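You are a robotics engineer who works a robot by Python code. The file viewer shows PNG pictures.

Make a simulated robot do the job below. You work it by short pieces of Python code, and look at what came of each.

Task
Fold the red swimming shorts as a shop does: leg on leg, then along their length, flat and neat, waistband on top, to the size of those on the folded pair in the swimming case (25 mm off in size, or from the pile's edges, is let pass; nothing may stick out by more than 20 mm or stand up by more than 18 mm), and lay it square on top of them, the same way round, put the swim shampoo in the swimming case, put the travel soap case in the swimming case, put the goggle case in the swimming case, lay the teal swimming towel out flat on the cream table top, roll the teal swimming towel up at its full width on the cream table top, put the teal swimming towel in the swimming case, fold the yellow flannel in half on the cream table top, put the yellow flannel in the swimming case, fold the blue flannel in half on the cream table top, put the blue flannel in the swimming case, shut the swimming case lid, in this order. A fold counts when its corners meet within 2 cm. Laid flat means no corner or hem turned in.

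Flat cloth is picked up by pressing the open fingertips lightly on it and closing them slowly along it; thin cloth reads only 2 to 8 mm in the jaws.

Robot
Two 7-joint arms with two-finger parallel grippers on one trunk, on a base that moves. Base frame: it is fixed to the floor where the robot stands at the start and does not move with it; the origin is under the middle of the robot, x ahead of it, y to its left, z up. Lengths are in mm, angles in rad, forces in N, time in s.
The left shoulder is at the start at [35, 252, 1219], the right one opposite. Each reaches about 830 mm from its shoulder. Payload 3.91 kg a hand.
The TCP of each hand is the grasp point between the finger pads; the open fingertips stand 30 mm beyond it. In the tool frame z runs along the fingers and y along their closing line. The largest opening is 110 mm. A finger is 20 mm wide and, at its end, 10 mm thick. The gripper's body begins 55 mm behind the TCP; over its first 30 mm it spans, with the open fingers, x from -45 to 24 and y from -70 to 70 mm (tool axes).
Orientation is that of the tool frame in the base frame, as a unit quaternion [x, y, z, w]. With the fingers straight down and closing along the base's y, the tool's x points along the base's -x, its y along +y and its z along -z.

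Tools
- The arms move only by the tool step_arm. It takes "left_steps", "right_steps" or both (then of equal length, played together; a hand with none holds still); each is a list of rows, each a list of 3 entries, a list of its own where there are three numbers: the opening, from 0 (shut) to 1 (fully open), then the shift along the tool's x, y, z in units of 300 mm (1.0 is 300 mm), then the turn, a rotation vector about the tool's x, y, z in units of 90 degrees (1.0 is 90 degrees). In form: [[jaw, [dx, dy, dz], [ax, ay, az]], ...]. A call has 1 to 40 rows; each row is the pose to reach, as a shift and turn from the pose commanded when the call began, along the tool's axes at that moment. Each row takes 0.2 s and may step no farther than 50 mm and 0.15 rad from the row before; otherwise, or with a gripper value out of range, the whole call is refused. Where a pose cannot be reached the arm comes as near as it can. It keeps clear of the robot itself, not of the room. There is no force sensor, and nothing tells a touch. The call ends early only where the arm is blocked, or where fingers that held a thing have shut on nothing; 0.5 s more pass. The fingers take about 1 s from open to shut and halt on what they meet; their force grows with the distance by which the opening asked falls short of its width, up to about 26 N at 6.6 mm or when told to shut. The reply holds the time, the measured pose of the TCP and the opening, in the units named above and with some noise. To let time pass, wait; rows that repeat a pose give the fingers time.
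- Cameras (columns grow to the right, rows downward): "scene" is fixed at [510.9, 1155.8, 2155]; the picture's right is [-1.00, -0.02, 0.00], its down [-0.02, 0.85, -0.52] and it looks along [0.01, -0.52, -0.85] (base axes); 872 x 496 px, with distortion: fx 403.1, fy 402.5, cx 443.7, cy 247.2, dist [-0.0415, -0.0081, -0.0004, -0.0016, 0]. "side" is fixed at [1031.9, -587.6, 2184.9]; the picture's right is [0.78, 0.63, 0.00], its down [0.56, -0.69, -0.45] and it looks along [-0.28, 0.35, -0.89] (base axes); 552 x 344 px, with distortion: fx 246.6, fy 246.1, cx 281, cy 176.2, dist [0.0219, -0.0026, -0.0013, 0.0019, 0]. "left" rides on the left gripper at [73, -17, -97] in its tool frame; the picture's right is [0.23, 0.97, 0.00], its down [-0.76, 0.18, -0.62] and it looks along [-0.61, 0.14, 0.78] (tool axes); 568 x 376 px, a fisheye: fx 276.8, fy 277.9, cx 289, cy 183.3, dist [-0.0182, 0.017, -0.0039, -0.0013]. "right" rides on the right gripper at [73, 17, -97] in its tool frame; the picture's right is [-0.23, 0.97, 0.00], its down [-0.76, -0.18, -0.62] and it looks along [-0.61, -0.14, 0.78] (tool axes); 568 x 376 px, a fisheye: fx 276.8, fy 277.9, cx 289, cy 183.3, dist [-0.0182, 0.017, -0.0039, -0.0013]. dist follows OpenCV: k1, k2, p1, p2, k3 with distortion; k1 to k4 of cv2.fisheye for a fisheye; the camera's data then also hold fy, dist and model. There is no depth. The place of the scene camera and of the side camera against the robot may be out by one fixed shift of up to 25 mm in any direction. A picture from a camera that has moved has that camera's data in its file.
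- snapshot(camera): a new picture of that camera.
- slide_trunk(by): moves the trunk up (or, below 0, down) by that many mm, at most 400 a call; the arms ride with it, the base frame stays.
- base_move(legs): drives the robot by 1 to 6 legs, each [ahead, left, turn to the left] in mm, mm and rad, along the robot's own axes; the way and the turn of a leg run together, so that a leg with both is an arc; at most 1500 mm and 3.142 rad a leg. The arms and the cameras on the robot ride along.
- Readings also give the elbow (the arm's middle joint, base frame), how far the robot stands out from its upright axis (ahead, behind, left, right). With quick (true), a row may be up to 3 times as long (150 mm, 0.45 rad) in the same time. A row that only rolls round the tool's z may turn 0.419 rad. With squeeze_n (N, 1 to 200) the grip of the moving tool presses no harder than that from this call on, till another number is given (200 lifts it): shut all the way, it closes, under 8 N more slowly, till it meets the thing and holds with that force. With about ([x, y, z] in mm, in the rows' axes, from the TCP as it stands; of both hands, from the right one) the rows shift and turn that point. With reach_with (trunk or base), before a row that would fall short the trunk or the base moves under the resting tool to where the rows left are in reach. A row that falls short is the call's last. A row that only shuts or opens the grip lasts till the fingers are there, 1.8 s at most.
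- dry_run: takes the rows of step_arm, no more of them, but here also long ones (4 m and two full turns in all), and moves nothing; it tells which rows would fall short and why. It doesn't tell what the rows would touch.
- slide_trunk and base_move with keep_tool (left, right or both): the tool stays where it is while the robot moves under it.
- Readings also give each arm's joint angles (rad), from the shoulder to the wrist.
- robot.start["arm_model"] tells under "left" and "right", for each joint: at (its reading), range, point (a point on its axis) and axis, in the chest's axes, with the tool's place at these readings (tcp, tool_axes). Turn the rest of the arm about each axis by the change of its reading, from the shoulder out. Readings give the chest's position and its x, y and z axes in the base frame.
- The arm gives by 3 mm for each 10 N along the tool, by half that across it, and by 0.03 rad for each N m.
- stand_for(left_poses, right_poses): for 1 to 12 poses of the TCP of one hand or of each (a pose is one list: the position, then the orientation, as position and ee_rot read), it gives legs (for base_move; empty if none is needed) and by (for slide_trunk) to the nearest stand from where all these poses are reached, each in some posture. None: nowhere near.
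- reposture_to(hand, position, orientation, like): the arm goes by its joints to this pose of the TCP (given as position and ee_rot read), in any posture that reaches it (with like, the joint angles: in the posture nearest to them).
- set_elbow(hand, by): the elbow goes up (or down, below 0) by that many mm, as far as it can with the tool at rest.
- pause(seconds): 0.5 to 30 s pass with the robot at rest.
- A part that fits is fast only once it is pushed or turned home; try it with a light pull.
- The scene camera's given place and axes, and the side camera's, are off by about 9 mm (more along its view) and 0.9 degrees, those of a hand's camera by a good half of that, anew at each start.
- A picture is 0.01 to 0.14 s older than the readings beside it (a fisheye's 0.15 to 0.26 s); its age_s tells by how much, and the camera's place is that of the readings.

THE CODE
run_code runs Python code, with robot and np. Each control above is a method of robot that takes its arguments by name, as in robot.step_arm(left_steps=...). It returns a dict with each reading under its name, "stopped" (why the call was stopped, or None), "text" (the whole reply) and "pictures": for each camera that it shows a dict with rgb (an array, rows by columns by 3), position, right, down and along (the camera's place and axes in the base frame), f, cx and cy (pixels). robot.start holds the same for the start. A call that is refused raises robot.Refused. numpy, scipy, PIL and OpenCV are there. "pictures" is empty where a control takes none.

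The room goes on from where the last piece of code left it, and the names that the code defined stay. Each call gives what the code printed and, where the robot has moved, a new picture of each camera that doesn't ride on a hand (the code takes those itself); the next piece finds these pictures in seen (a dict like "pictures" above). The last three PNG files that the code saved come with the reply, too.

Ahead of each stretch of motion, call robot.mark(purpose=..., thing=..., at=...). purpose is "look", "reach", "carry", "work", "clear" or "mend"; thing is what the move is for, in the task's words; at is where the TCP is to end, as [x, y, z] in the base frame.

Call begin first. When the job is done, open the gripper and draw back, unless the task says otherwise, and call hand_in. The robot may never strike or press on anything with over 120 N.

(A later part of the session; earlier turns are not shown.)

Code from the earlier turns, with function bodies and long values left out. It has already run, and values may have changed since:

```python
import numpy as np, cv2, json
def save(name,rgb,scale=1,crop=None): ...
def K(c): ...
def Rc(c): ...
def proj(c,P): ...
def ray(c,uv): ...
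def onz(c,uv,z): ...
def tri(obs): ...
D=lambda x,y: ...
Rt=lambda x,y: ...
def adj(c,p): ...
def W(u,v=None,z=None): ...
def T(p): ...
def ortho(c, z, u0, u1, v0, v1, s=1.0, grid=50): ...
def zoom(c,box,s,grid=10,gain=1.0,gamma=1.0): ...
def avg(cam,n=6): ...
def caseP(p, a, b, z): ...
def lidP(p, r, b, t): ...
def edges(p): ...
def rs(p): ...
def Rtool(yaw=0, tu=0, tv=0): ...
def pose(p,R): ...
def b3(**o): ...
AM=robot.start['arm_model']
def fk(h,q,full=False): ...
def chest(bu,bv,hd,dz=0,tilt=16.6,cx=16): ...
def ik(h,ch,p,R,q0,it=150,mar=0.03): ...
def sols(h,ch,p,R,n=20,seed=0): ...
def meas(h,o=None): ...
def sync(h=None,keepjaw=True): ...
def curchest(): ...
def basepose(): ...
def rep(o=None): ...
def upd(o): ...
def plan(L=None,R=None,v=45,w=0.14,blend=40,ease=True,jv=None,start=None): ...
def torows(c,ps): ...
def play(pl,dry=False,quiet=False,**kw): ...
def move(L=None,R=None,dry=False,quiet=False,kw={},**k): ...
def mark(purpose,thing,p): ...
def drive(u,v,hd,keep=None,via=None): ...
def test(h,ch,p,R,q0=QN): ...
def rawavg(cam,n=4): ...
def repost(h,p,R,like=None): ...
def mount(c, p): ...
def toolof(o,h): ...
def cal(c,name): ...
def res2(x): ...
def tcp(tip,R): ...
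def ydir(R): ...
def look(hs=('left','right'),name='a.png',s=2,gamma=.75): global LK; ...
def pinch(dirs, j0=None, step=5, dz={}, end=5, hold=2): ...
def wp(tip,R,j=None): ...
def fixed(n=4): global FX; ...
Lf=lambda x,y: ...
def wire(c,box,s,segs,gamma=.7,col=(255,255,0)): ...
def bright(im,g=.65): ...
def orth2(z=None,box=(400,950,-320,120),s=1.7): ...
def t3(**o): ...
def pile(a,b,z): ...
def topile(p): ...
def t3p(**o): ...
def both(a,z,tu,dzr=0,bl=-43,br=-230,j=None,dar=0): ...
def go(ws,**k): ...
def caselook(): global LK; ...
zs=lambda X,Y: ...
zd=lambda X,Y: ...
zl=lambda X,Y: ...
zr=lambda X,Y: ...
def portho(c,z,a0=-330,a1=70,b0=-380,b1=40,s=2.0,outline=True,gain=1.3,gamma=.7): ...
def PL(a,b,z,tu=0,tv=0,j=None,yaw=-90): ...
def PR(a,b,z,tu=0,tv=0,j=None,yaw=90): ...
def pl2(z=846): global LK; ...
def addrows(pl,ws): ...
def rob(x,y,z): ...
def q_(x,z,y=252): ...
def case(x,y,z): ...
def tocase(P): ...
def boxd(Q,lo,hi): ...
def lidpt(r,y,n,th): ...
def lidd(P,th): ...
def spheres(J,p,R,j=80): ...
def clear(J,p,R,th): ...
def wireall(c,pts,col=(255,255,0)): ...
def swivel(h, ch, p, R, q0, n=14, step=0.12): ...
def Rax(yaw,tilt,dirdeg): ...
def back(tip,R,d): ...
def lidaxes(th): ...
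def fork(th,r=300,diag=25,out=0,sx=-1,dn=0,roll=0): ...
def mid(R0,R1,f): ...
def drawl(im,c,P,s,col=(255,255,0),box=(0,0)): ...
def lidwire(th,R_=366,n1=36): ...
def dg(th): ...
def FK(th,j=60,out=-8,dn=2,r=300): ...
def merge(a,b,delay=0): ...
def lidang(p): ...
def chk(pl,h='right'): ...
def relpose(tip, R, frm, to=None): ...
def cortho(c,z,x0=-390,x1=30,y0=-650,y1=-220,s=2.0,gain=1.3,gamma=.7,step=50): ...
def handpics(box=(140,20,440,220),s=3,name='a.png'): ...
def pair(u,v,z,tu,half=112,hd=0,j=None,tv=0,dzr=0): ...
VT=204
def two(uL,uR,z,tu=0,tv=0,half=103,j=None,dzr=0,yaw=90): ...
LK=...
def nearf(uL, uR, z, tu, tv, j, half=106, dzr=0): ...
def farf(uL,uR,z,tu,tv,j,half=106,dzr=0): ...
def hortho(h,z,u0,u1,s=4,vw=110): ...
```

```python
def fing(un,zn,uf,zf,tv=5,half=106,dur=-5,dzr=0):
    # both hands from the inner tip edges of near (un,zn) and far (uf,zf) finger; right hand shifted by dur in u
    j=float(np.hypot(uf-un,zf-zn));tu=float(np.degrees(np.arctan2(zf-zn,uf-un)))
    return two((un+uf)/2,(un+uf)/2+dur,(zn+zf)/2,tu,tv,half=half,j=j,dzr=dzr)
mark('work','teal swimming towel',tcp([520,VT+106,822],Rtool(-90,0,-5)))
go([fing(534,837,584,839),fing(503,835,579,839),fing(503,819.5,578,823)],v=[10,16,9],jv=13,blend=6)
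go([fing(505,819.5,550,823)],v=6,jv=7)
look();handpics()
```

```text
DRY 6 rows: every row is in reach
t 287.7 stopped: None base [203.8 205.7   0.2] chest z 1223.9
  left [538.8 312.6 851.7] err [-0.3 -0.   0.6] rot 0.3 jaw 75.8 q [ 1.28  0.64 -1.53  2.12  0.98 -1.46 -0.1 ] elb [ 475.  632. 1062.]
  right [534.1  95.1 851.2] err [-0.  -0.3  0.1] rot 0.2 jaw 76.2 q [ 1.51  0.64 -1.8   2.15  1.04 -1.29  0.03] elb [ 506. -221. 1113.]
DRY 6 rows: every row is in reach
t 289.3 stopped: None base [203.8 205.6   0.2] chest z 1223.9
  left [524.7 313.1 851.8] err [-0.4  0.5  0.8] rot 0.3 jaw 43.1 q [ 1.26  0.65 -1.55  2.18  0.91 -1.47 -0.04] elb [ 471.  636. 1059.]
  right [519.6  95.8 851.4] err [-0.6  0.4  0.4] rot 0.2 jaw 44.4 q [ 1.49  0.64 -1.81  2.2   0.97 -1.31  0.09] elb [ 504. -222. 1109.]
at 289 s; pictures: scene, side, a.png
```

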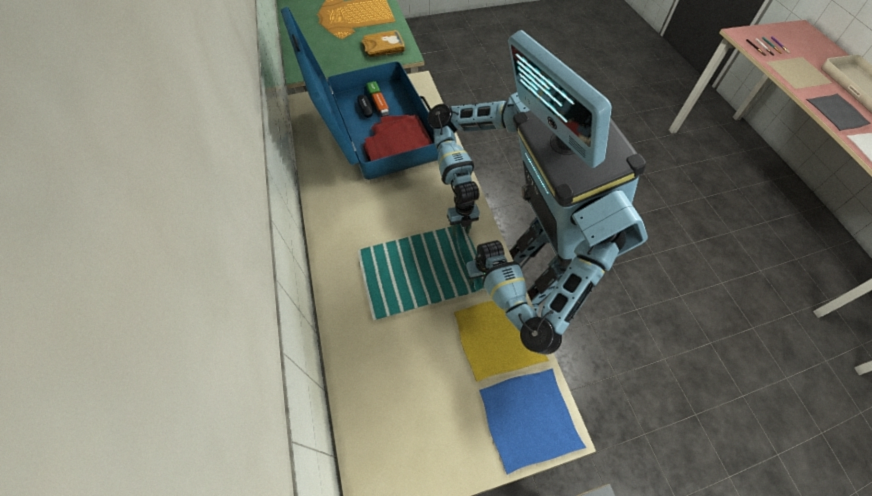

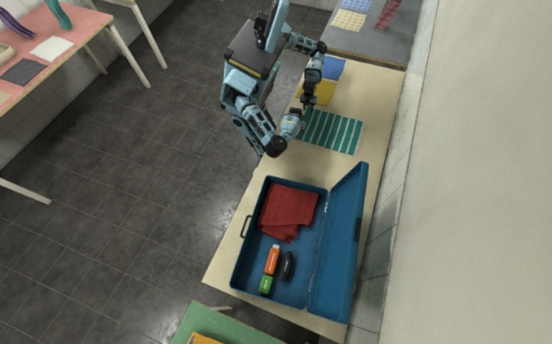

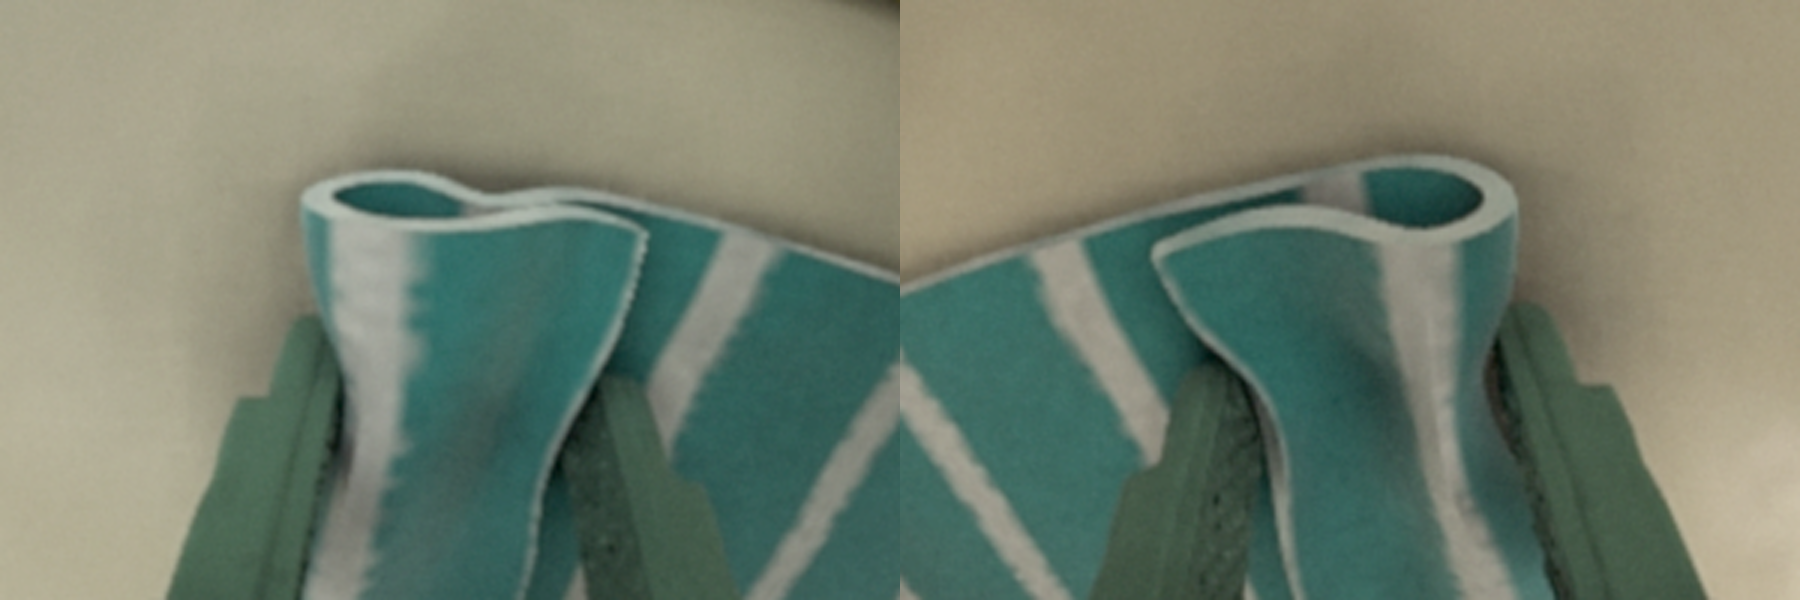

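```python
LK={k:avg(k,8) for k in('left','right')}
def endpics(s=5,name='a.png',bl=(215,55,385,255),br=(195,50,365,250),g=.6):
    save(name,np.hstack([zoom(LK['left'],bl,s,grid=10,gamma=g,gain=1.5),zoom(LK['right'],br,s,grid=10,gamma=g,gain=1.5)]))
endpics()
fixed(8)
save('b.png',bright(ortho(FX['scene'],824,440,980,20,400,s=2)))
```

```text
at 289 s; pictures: a.png, b.png
```

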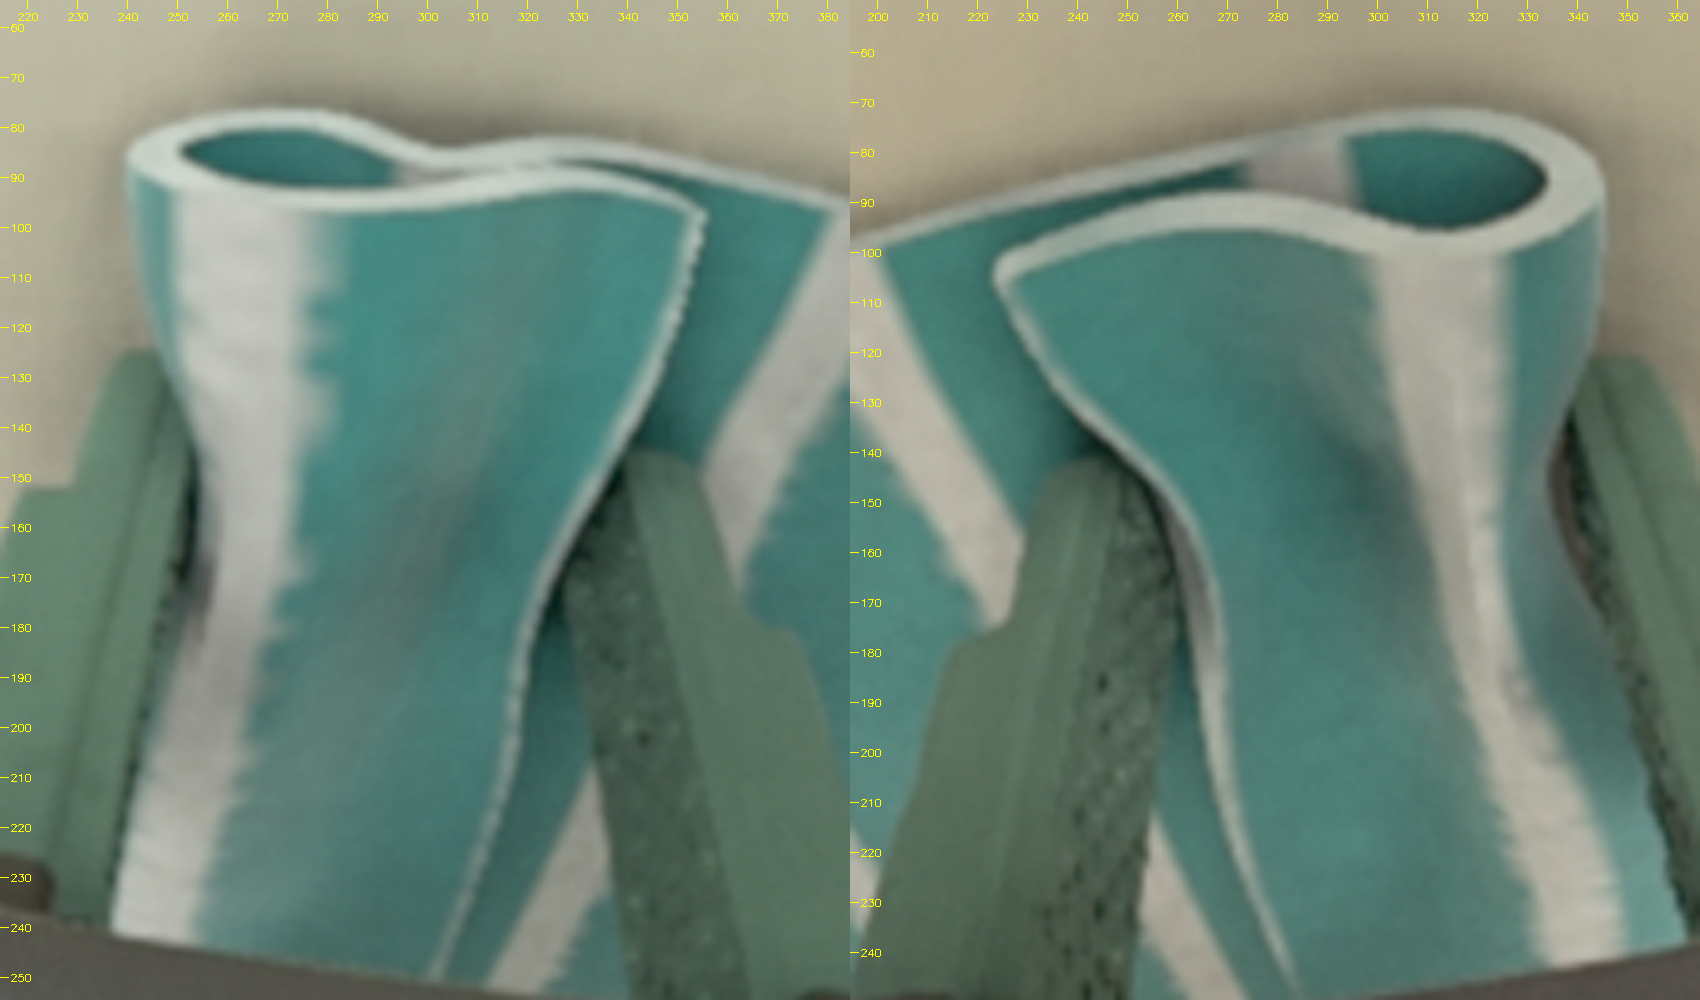

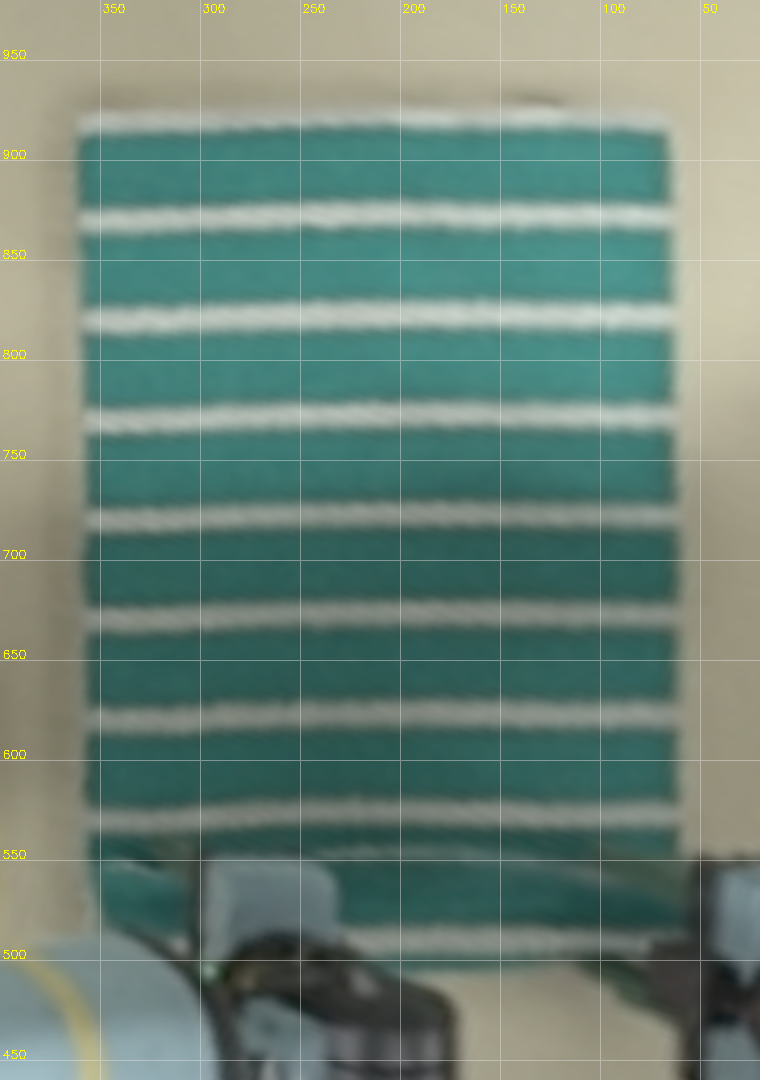

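```python
mark('work','teal swimming towel',tcp([496,VT+106,823],Rtool(-90,0,-5)))
go([fing(498,820.5,549,825.7),fing(470,820.5,521,825.7)],v=[5,8],jv=7,blend=2)
LK={k:avg(k,4) for k in('left','right')};endpics()
fixed(6)
save('b.png',bright(ortho(FX['scene'],824,400,980,20,400,s=2)))
```

```text
DRY 6 rows: every row is in reach
t 290.8 stopped: None base [203.8 205.7   0.2] chest z 1224.4
  left [492.2 312.4 853.5] err [-0.3 -0.2  0.7] rot 0.3 jaw 51.0 q [ 1.22  0.66 -1.58  2.29  0.82 -1.51  0.05] elb [ 462.  638. 1051.]
  right [487.   95.7 853.1] err [-0.5  0.3  0.3] rot 0.3 jaw 51.4 q [ 1.47  0.64 -1.85  2.31  0.87 -1.36  0.21] elb [ 500. -220. 1102.]
at 291 s; pictures: scene, side, a.png, b.png
```

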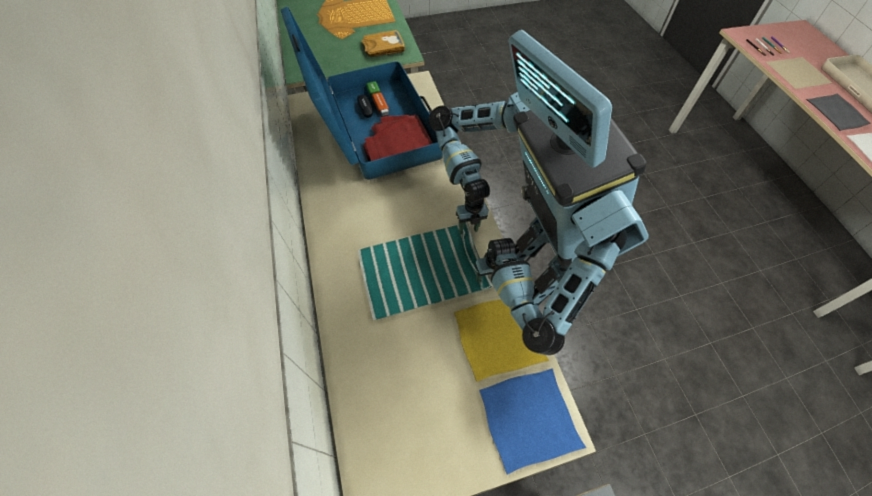

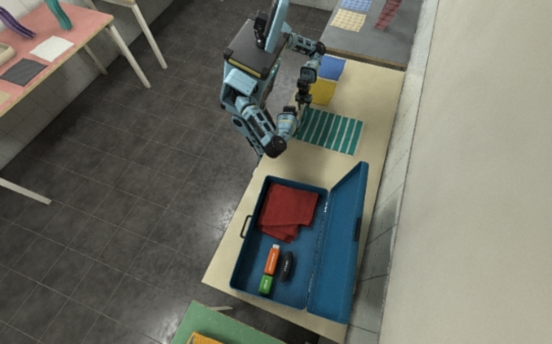

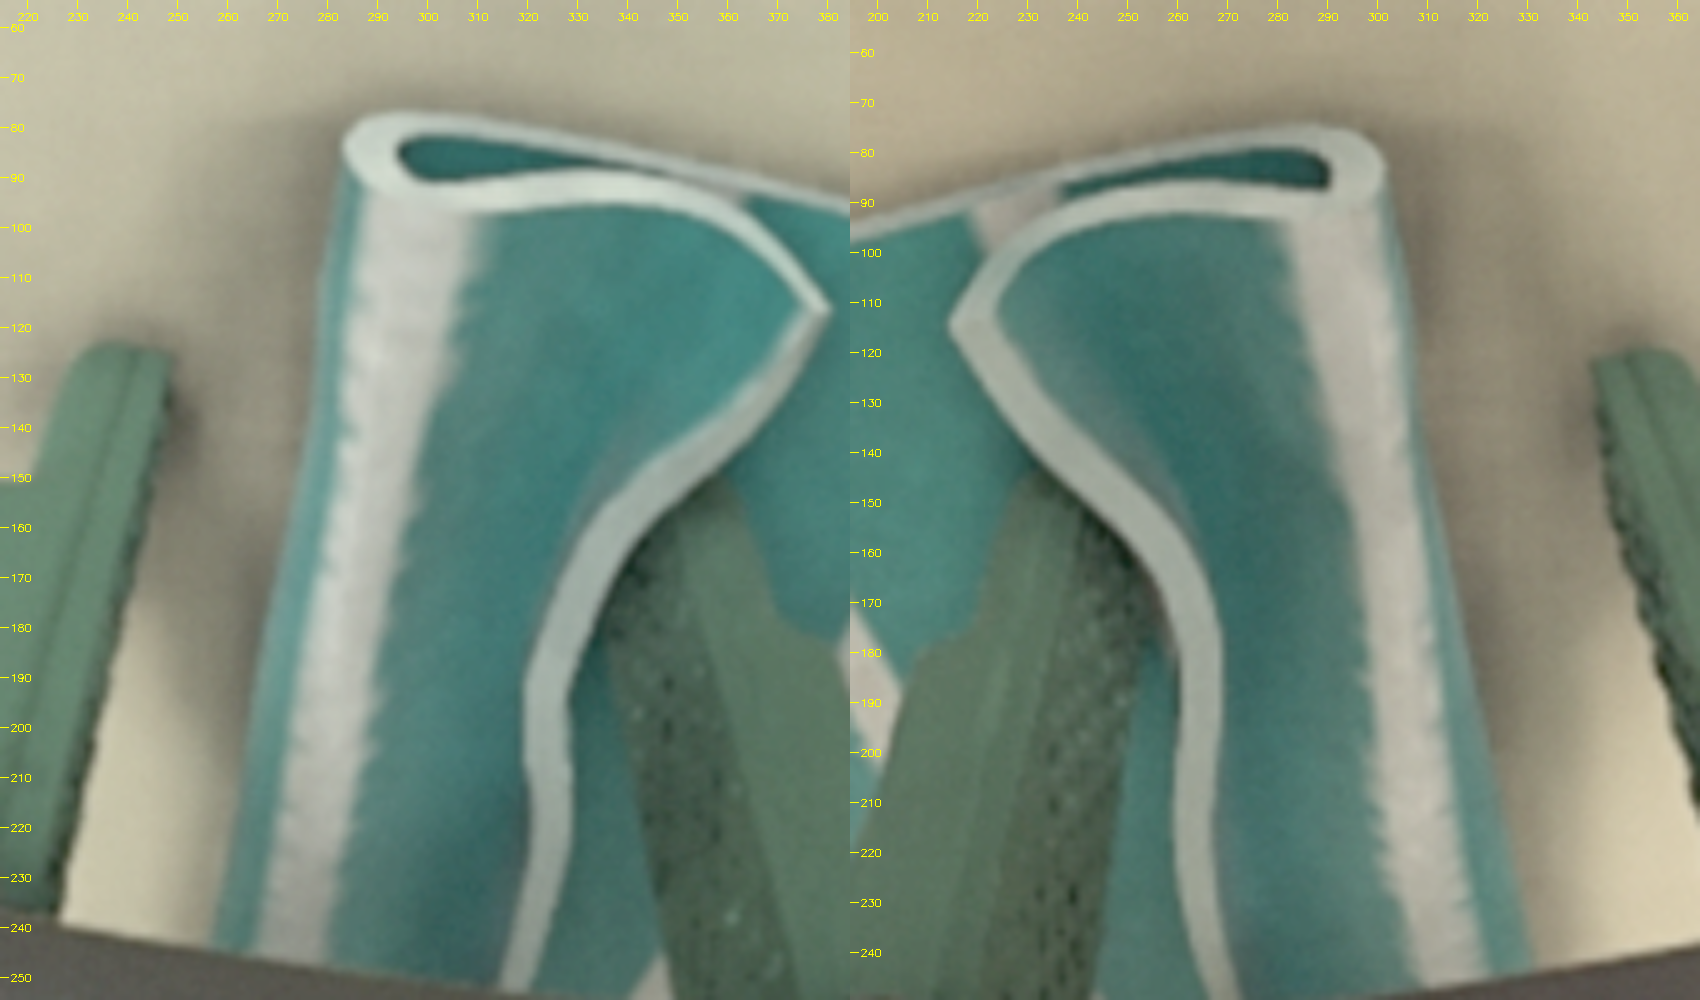

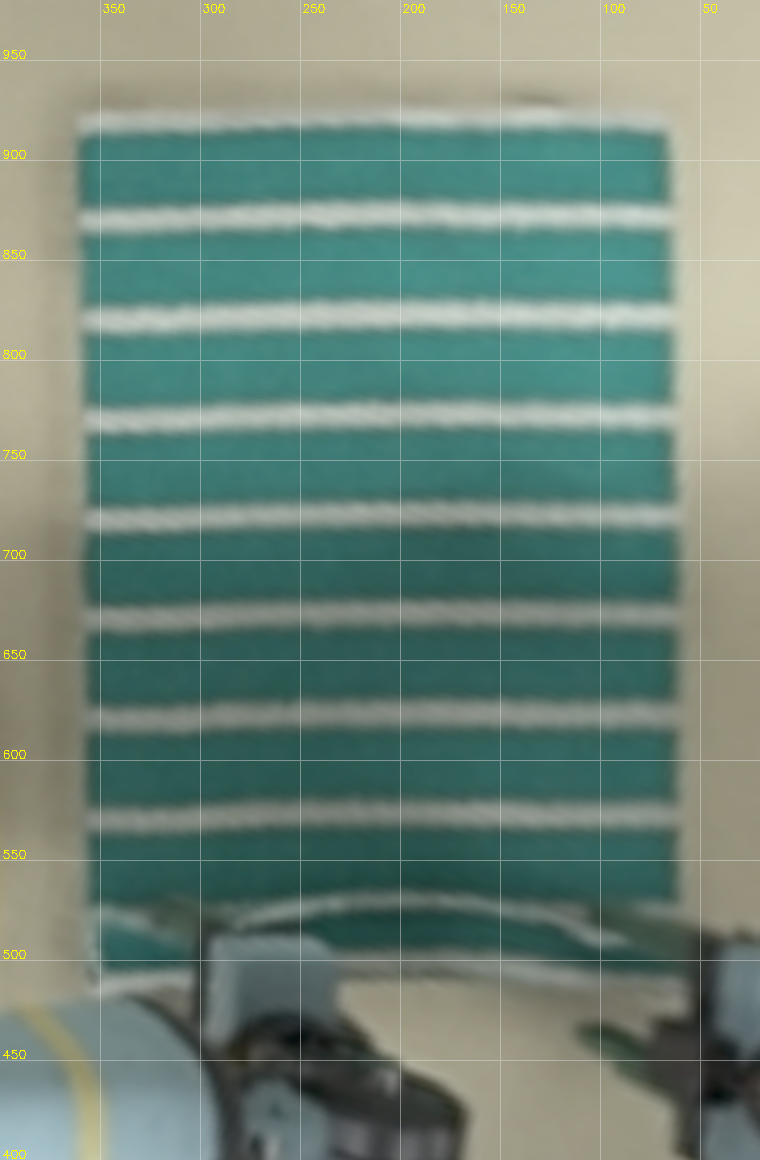

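```python
mark('work','teal swimming towel',tcp([497,VT+110,823],Rtool(-90,0,-5)))
go([fing(464,820.5,510,825.7),fing(468,826,536,838,half=108),fing(470,826,522,838,half=110,dur=-2)],v=[8,10,9],jv=10,blend=5)
LK={k:avg(k,4) for k in('left','right')};endpics()
save('b.png',np.hstack([hortho(h,826,450,600,s=5) for h in('left','right')]))
```

```text
DRY 6 rows: every row is in reach
t 292.3 stopped: None base [203.8 205.7   0.2] chest z 1224.4
  left [489.8 316.2 861.8] err [ 0.5 -0.4  0.7] rot 0.2 jaw 53.5 q [ 1.22  0.67 -1.61  2.37  0.66 -1.56  0.11] elb [ 459.  640. 1049.]
  right [486.9  90.9 861.6] err [-0.4 -0.5  0.5] rot 0.4 jaw 53.4 q [ 1.46  0.66 -1.87  2.38  0.71 -1.42  0.28] elb [ 496. -227. 1100.]
at 292 s; pictures: scene, side, a.png, b.png
```

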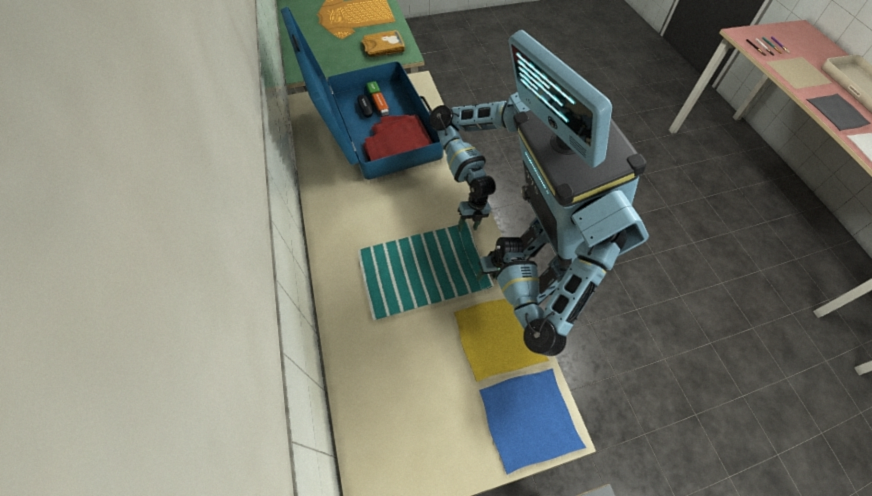

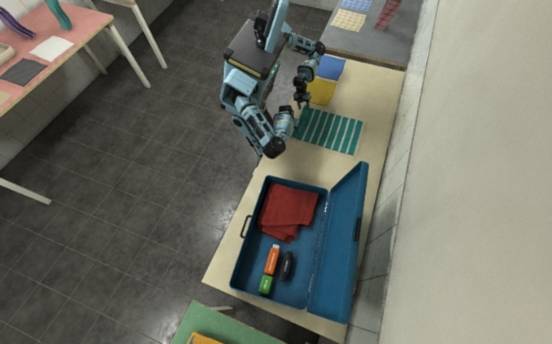

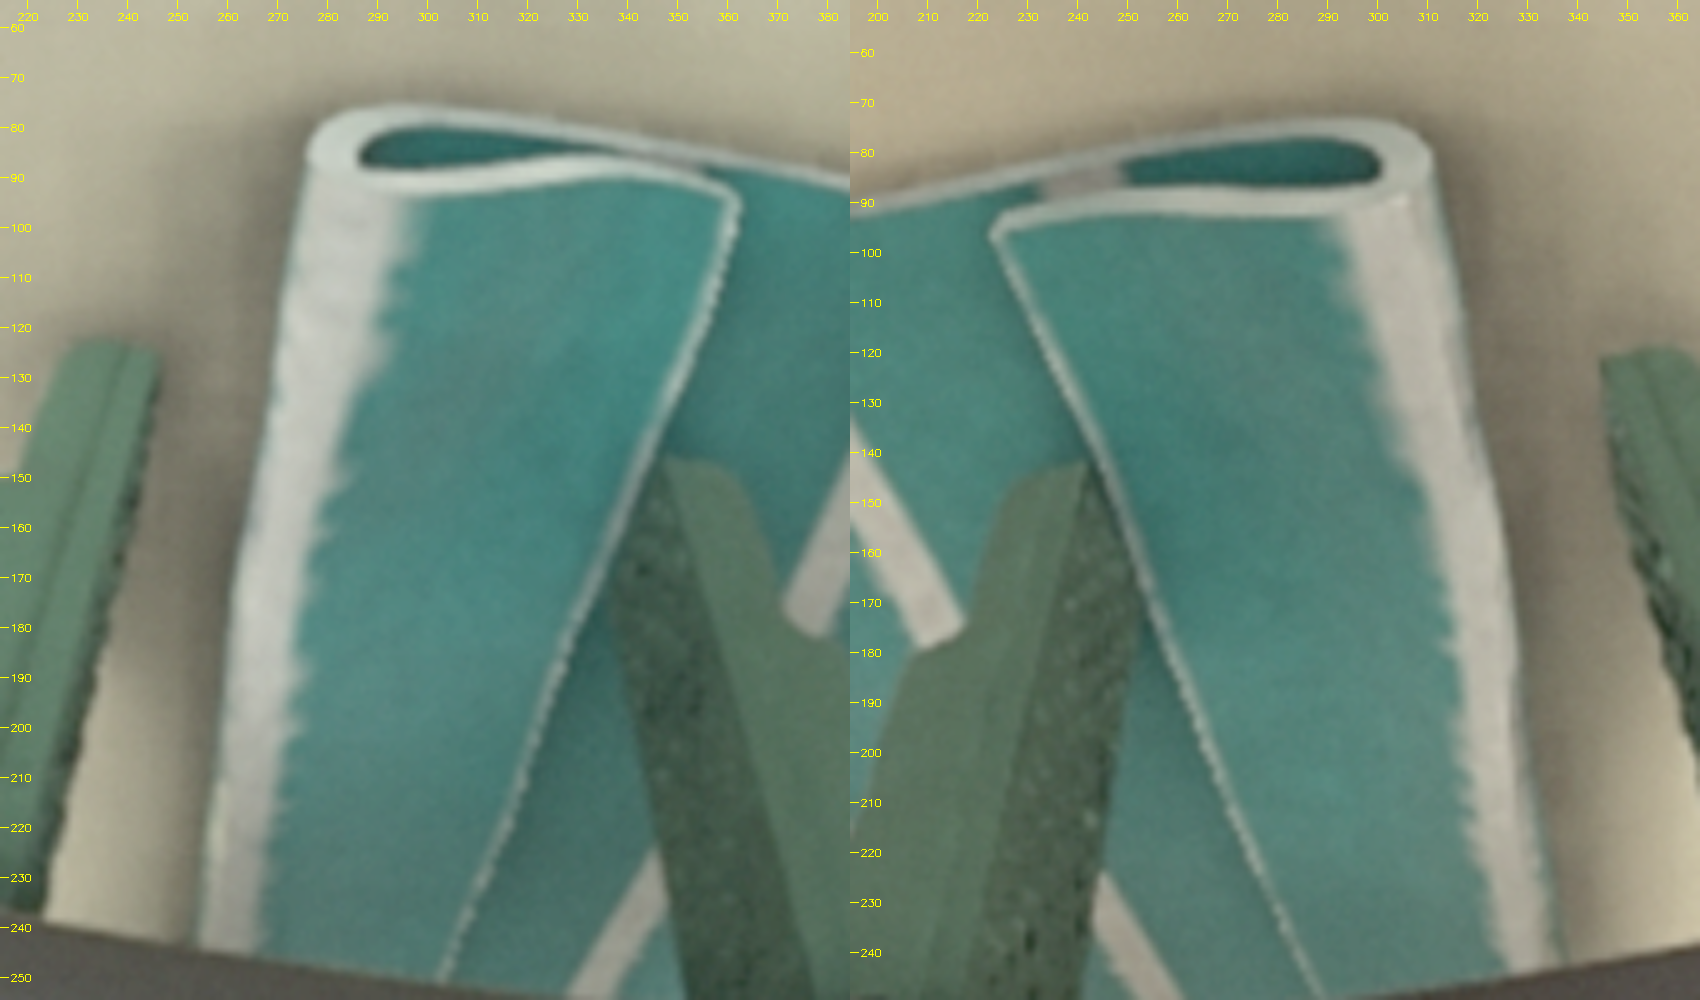

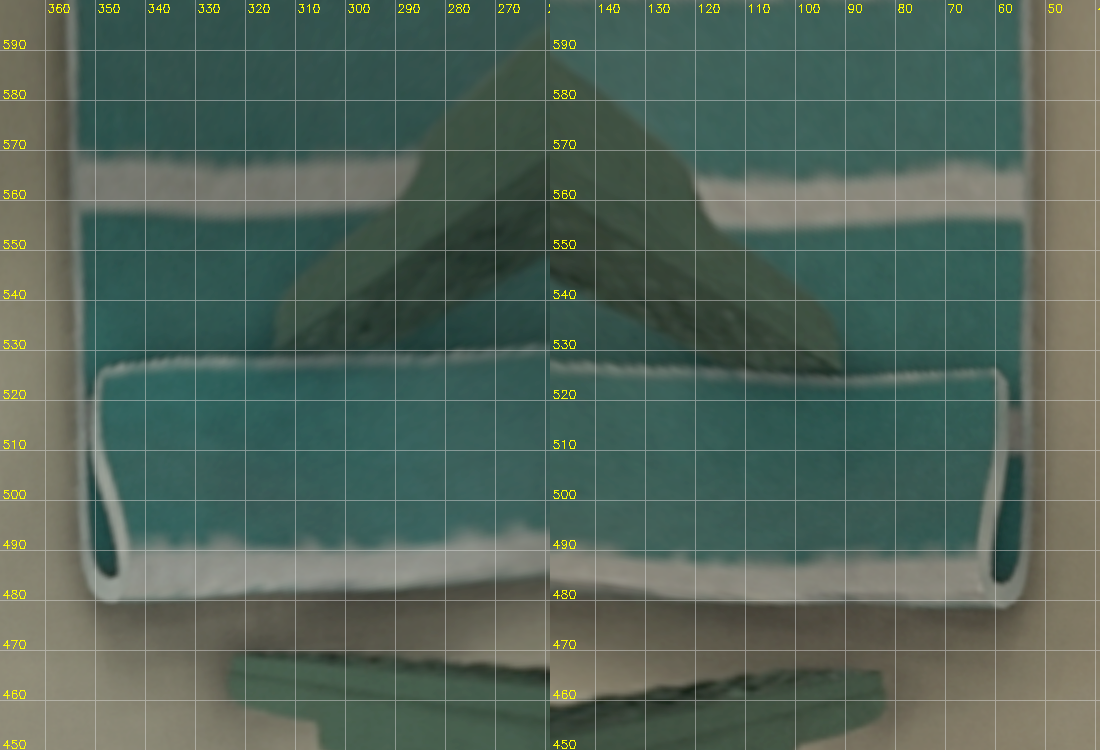

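```python
def F(un,zn,uf,zf,**k):
    k.setdefault('half',110);k.setdefault('dur',-2);return fing(un,zn,uf,zf,**k)
mark('work','teal swimming towel',tcp([514,VT+110,828],Rtool(-90,-15,-5)))
go([F(474,819.5,519,826),F(484,821.5,519,826),F(494,826,519,826),F(503,830,519,827),F(511,830,518,828)],v=[9,5,5,5,5],jv=6,blend=2)
LK={k:avg(k,4) for k in('left','right')};endpics()
fixed(6)
save('b.png',bright(ortho(FX['scene'],830,420,720,20,400,s=3)))
```

```text
DRY 10 rows: every row is in reach
t 294.8 stopped: None base [203.8 205.6   0.2] chest z 1223.8
  left [522.4 315.8 858.8] err [-0.4 -0.8  1.1] rot 0.1 jaw 8.1 q [ 1.3   0.61 -1.48  1.98  1.35 -1.52 -0.24] elb [ 482.  625. 1065.]
  right [520.8  91.7 859.5] err [0.  0.3 1.8] rot 0.4 jaw 8.2 q [ 1.53  0.63 -1.75  2.    1.46 -1.31 -0.2 ] elb [ 511. -217. 1119.]
at 295 s; pictures: scene, side, a.png, b.png
```

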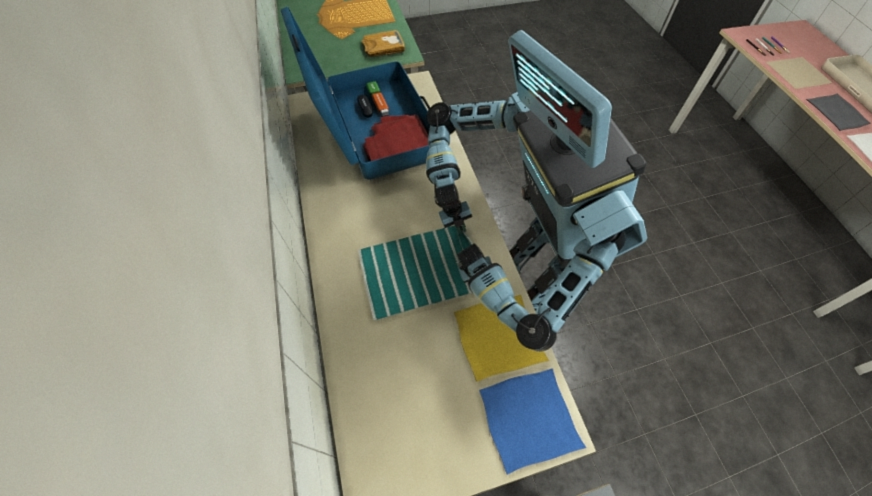

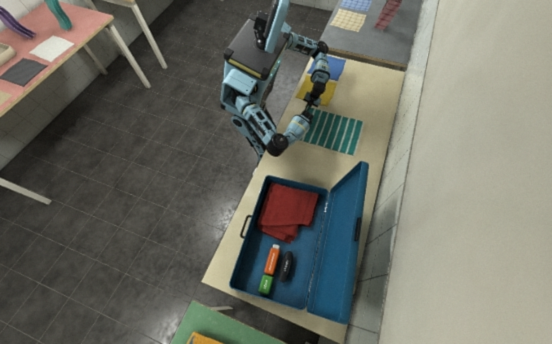

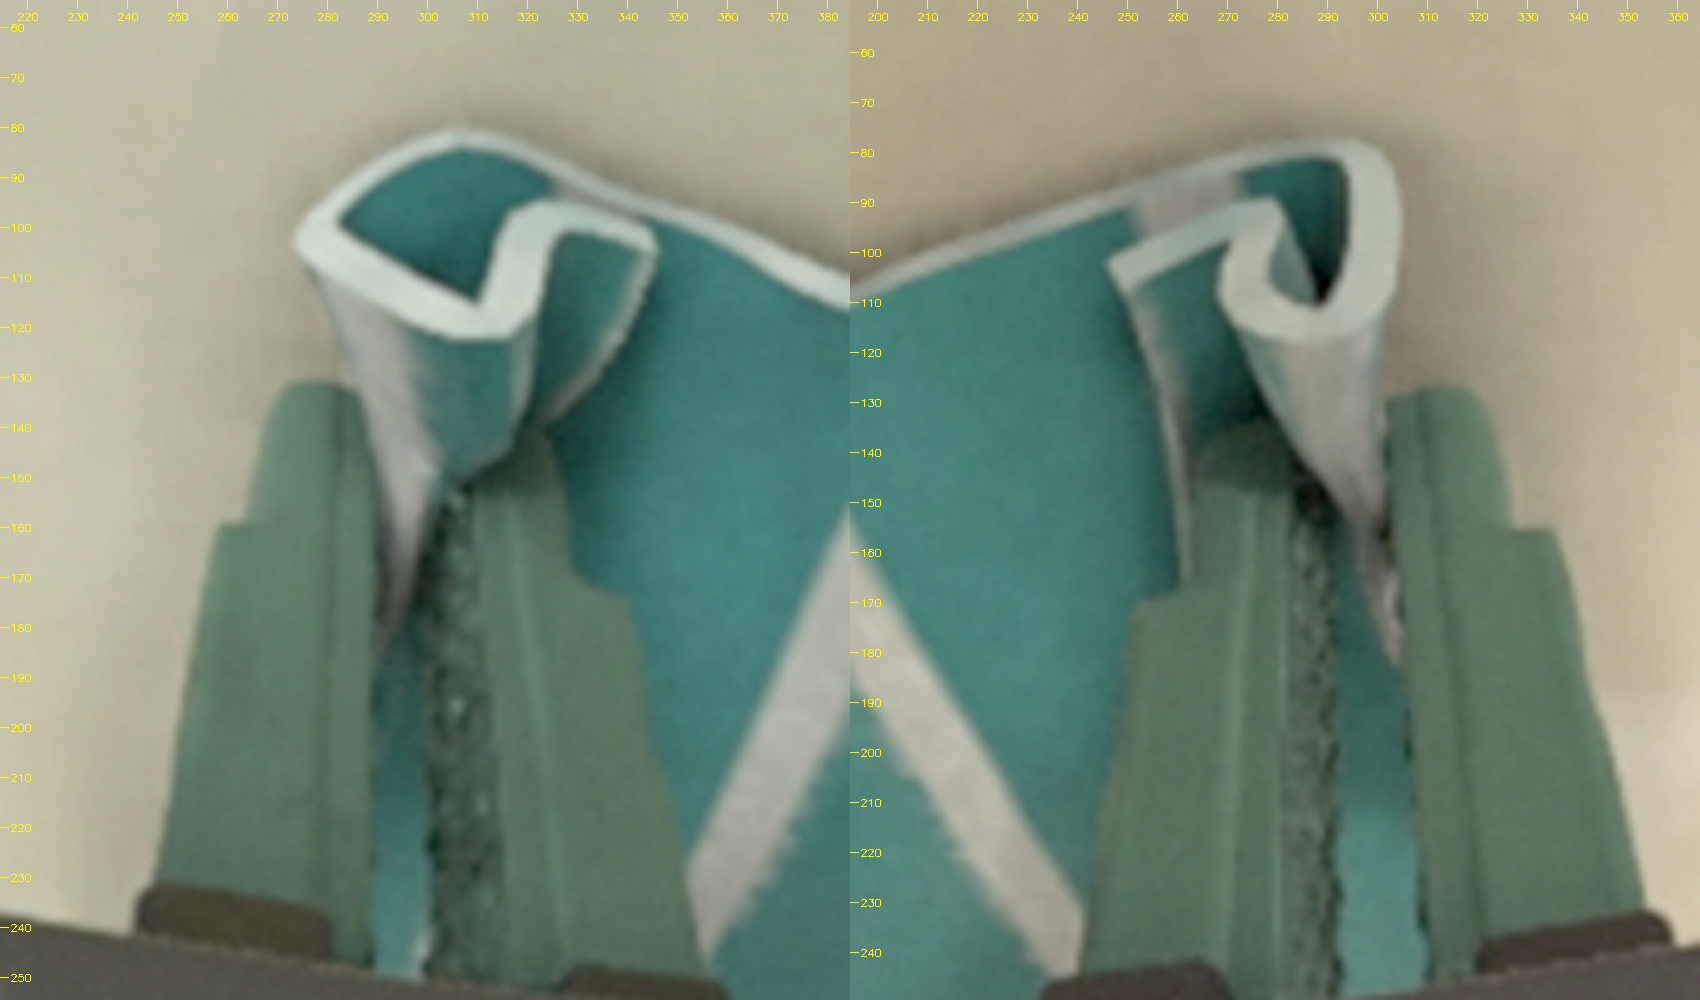

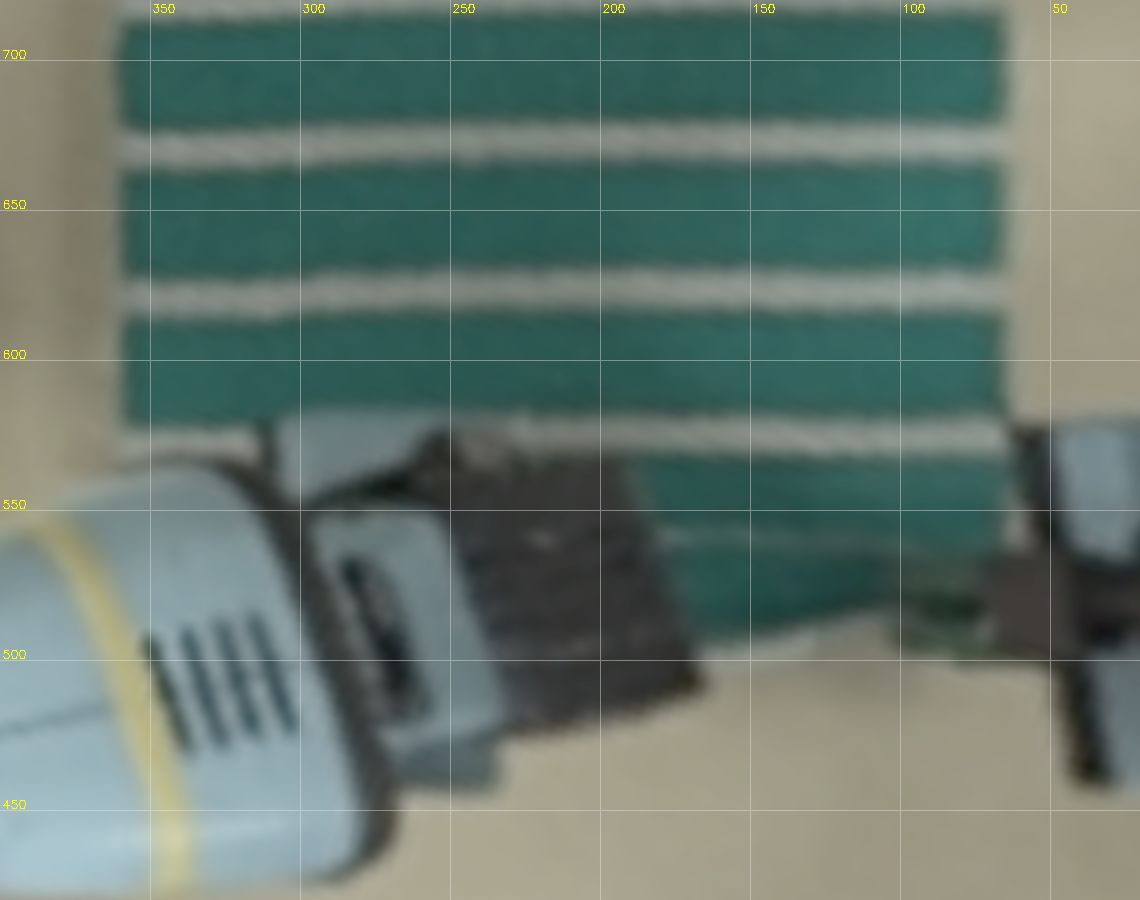

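```python
def G(u,z,tu,j=0,tv=5,half=110,dur=-2): return two(u,u+dur,z,tu,tv,half=half,j=j)
mark('work','teal swimming towel',tcp([548,VT+112,835],Rtool(-90,-48,-8)))
go([G(514.5,829,-16),G(514.5,829.5,-16)],v=5,jv=4)
go([G(519,864,-16,half=114),G(523,853,-20,half=114),G(535,849,-30,half=113,tv=7),G(544,842,-40,half=112,tv=8),G(549,835,-48,half=112,tv=8)],v=[12,8,8,8,8],blend=4)
LK={k:avg(k,4) for k in('left','right')};endpics()
fixed(6)
save('b.png',np.hstack([bright(ortho(FX[k],830,420,720,20,400,s=2.4)) for k in FX]))
```

```text
DRY 3 rows: every row is in reach
t 296.5 stopped: None base [203.8 205.6   0.2] chest z 1223.7
  left [522.3 315.8 858.5] err [-0.5 -0.7  0.3] rot 0.1 jaw 6.3 q [ 1.3   0.61 -1.48  1.98  1.35 -1.52 -0.23] elb [ 482.  625. 1065.]
  right [521.1  91.6 860. ] err [0.4 0.2 1.8] rot 0.2 jaw 5.0 q [ 1.53  0.62 -1.75  2.    1.46 -1.31 -0.19] elb [ 511. -217. 1119.]
DRY 12 rows: every row is in reach
t 299.3 stopped: None base [203.8 205.7   0.2] chest z 1223.7
  left [571.4 319.5 856.3] err [ 0.1 -0.3  1.5] rot 0.2 jaw 5.3 q [ 1.31  0.41 -1.41  1.32  1.84 -1.8  -0.64] elb [ 508.  562. 1054.]
  right [568.7  88.5 855.5] err [-0.5  0.2  0.7] rot 0.2 jaw 4.9 q [ 1.45  0.44 -1.67  1.35  2.01 -1.64 -0.69] elb [ 528. -159. 1091.]
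at 299 s; pictures: scene, side, a.png, b.png
```

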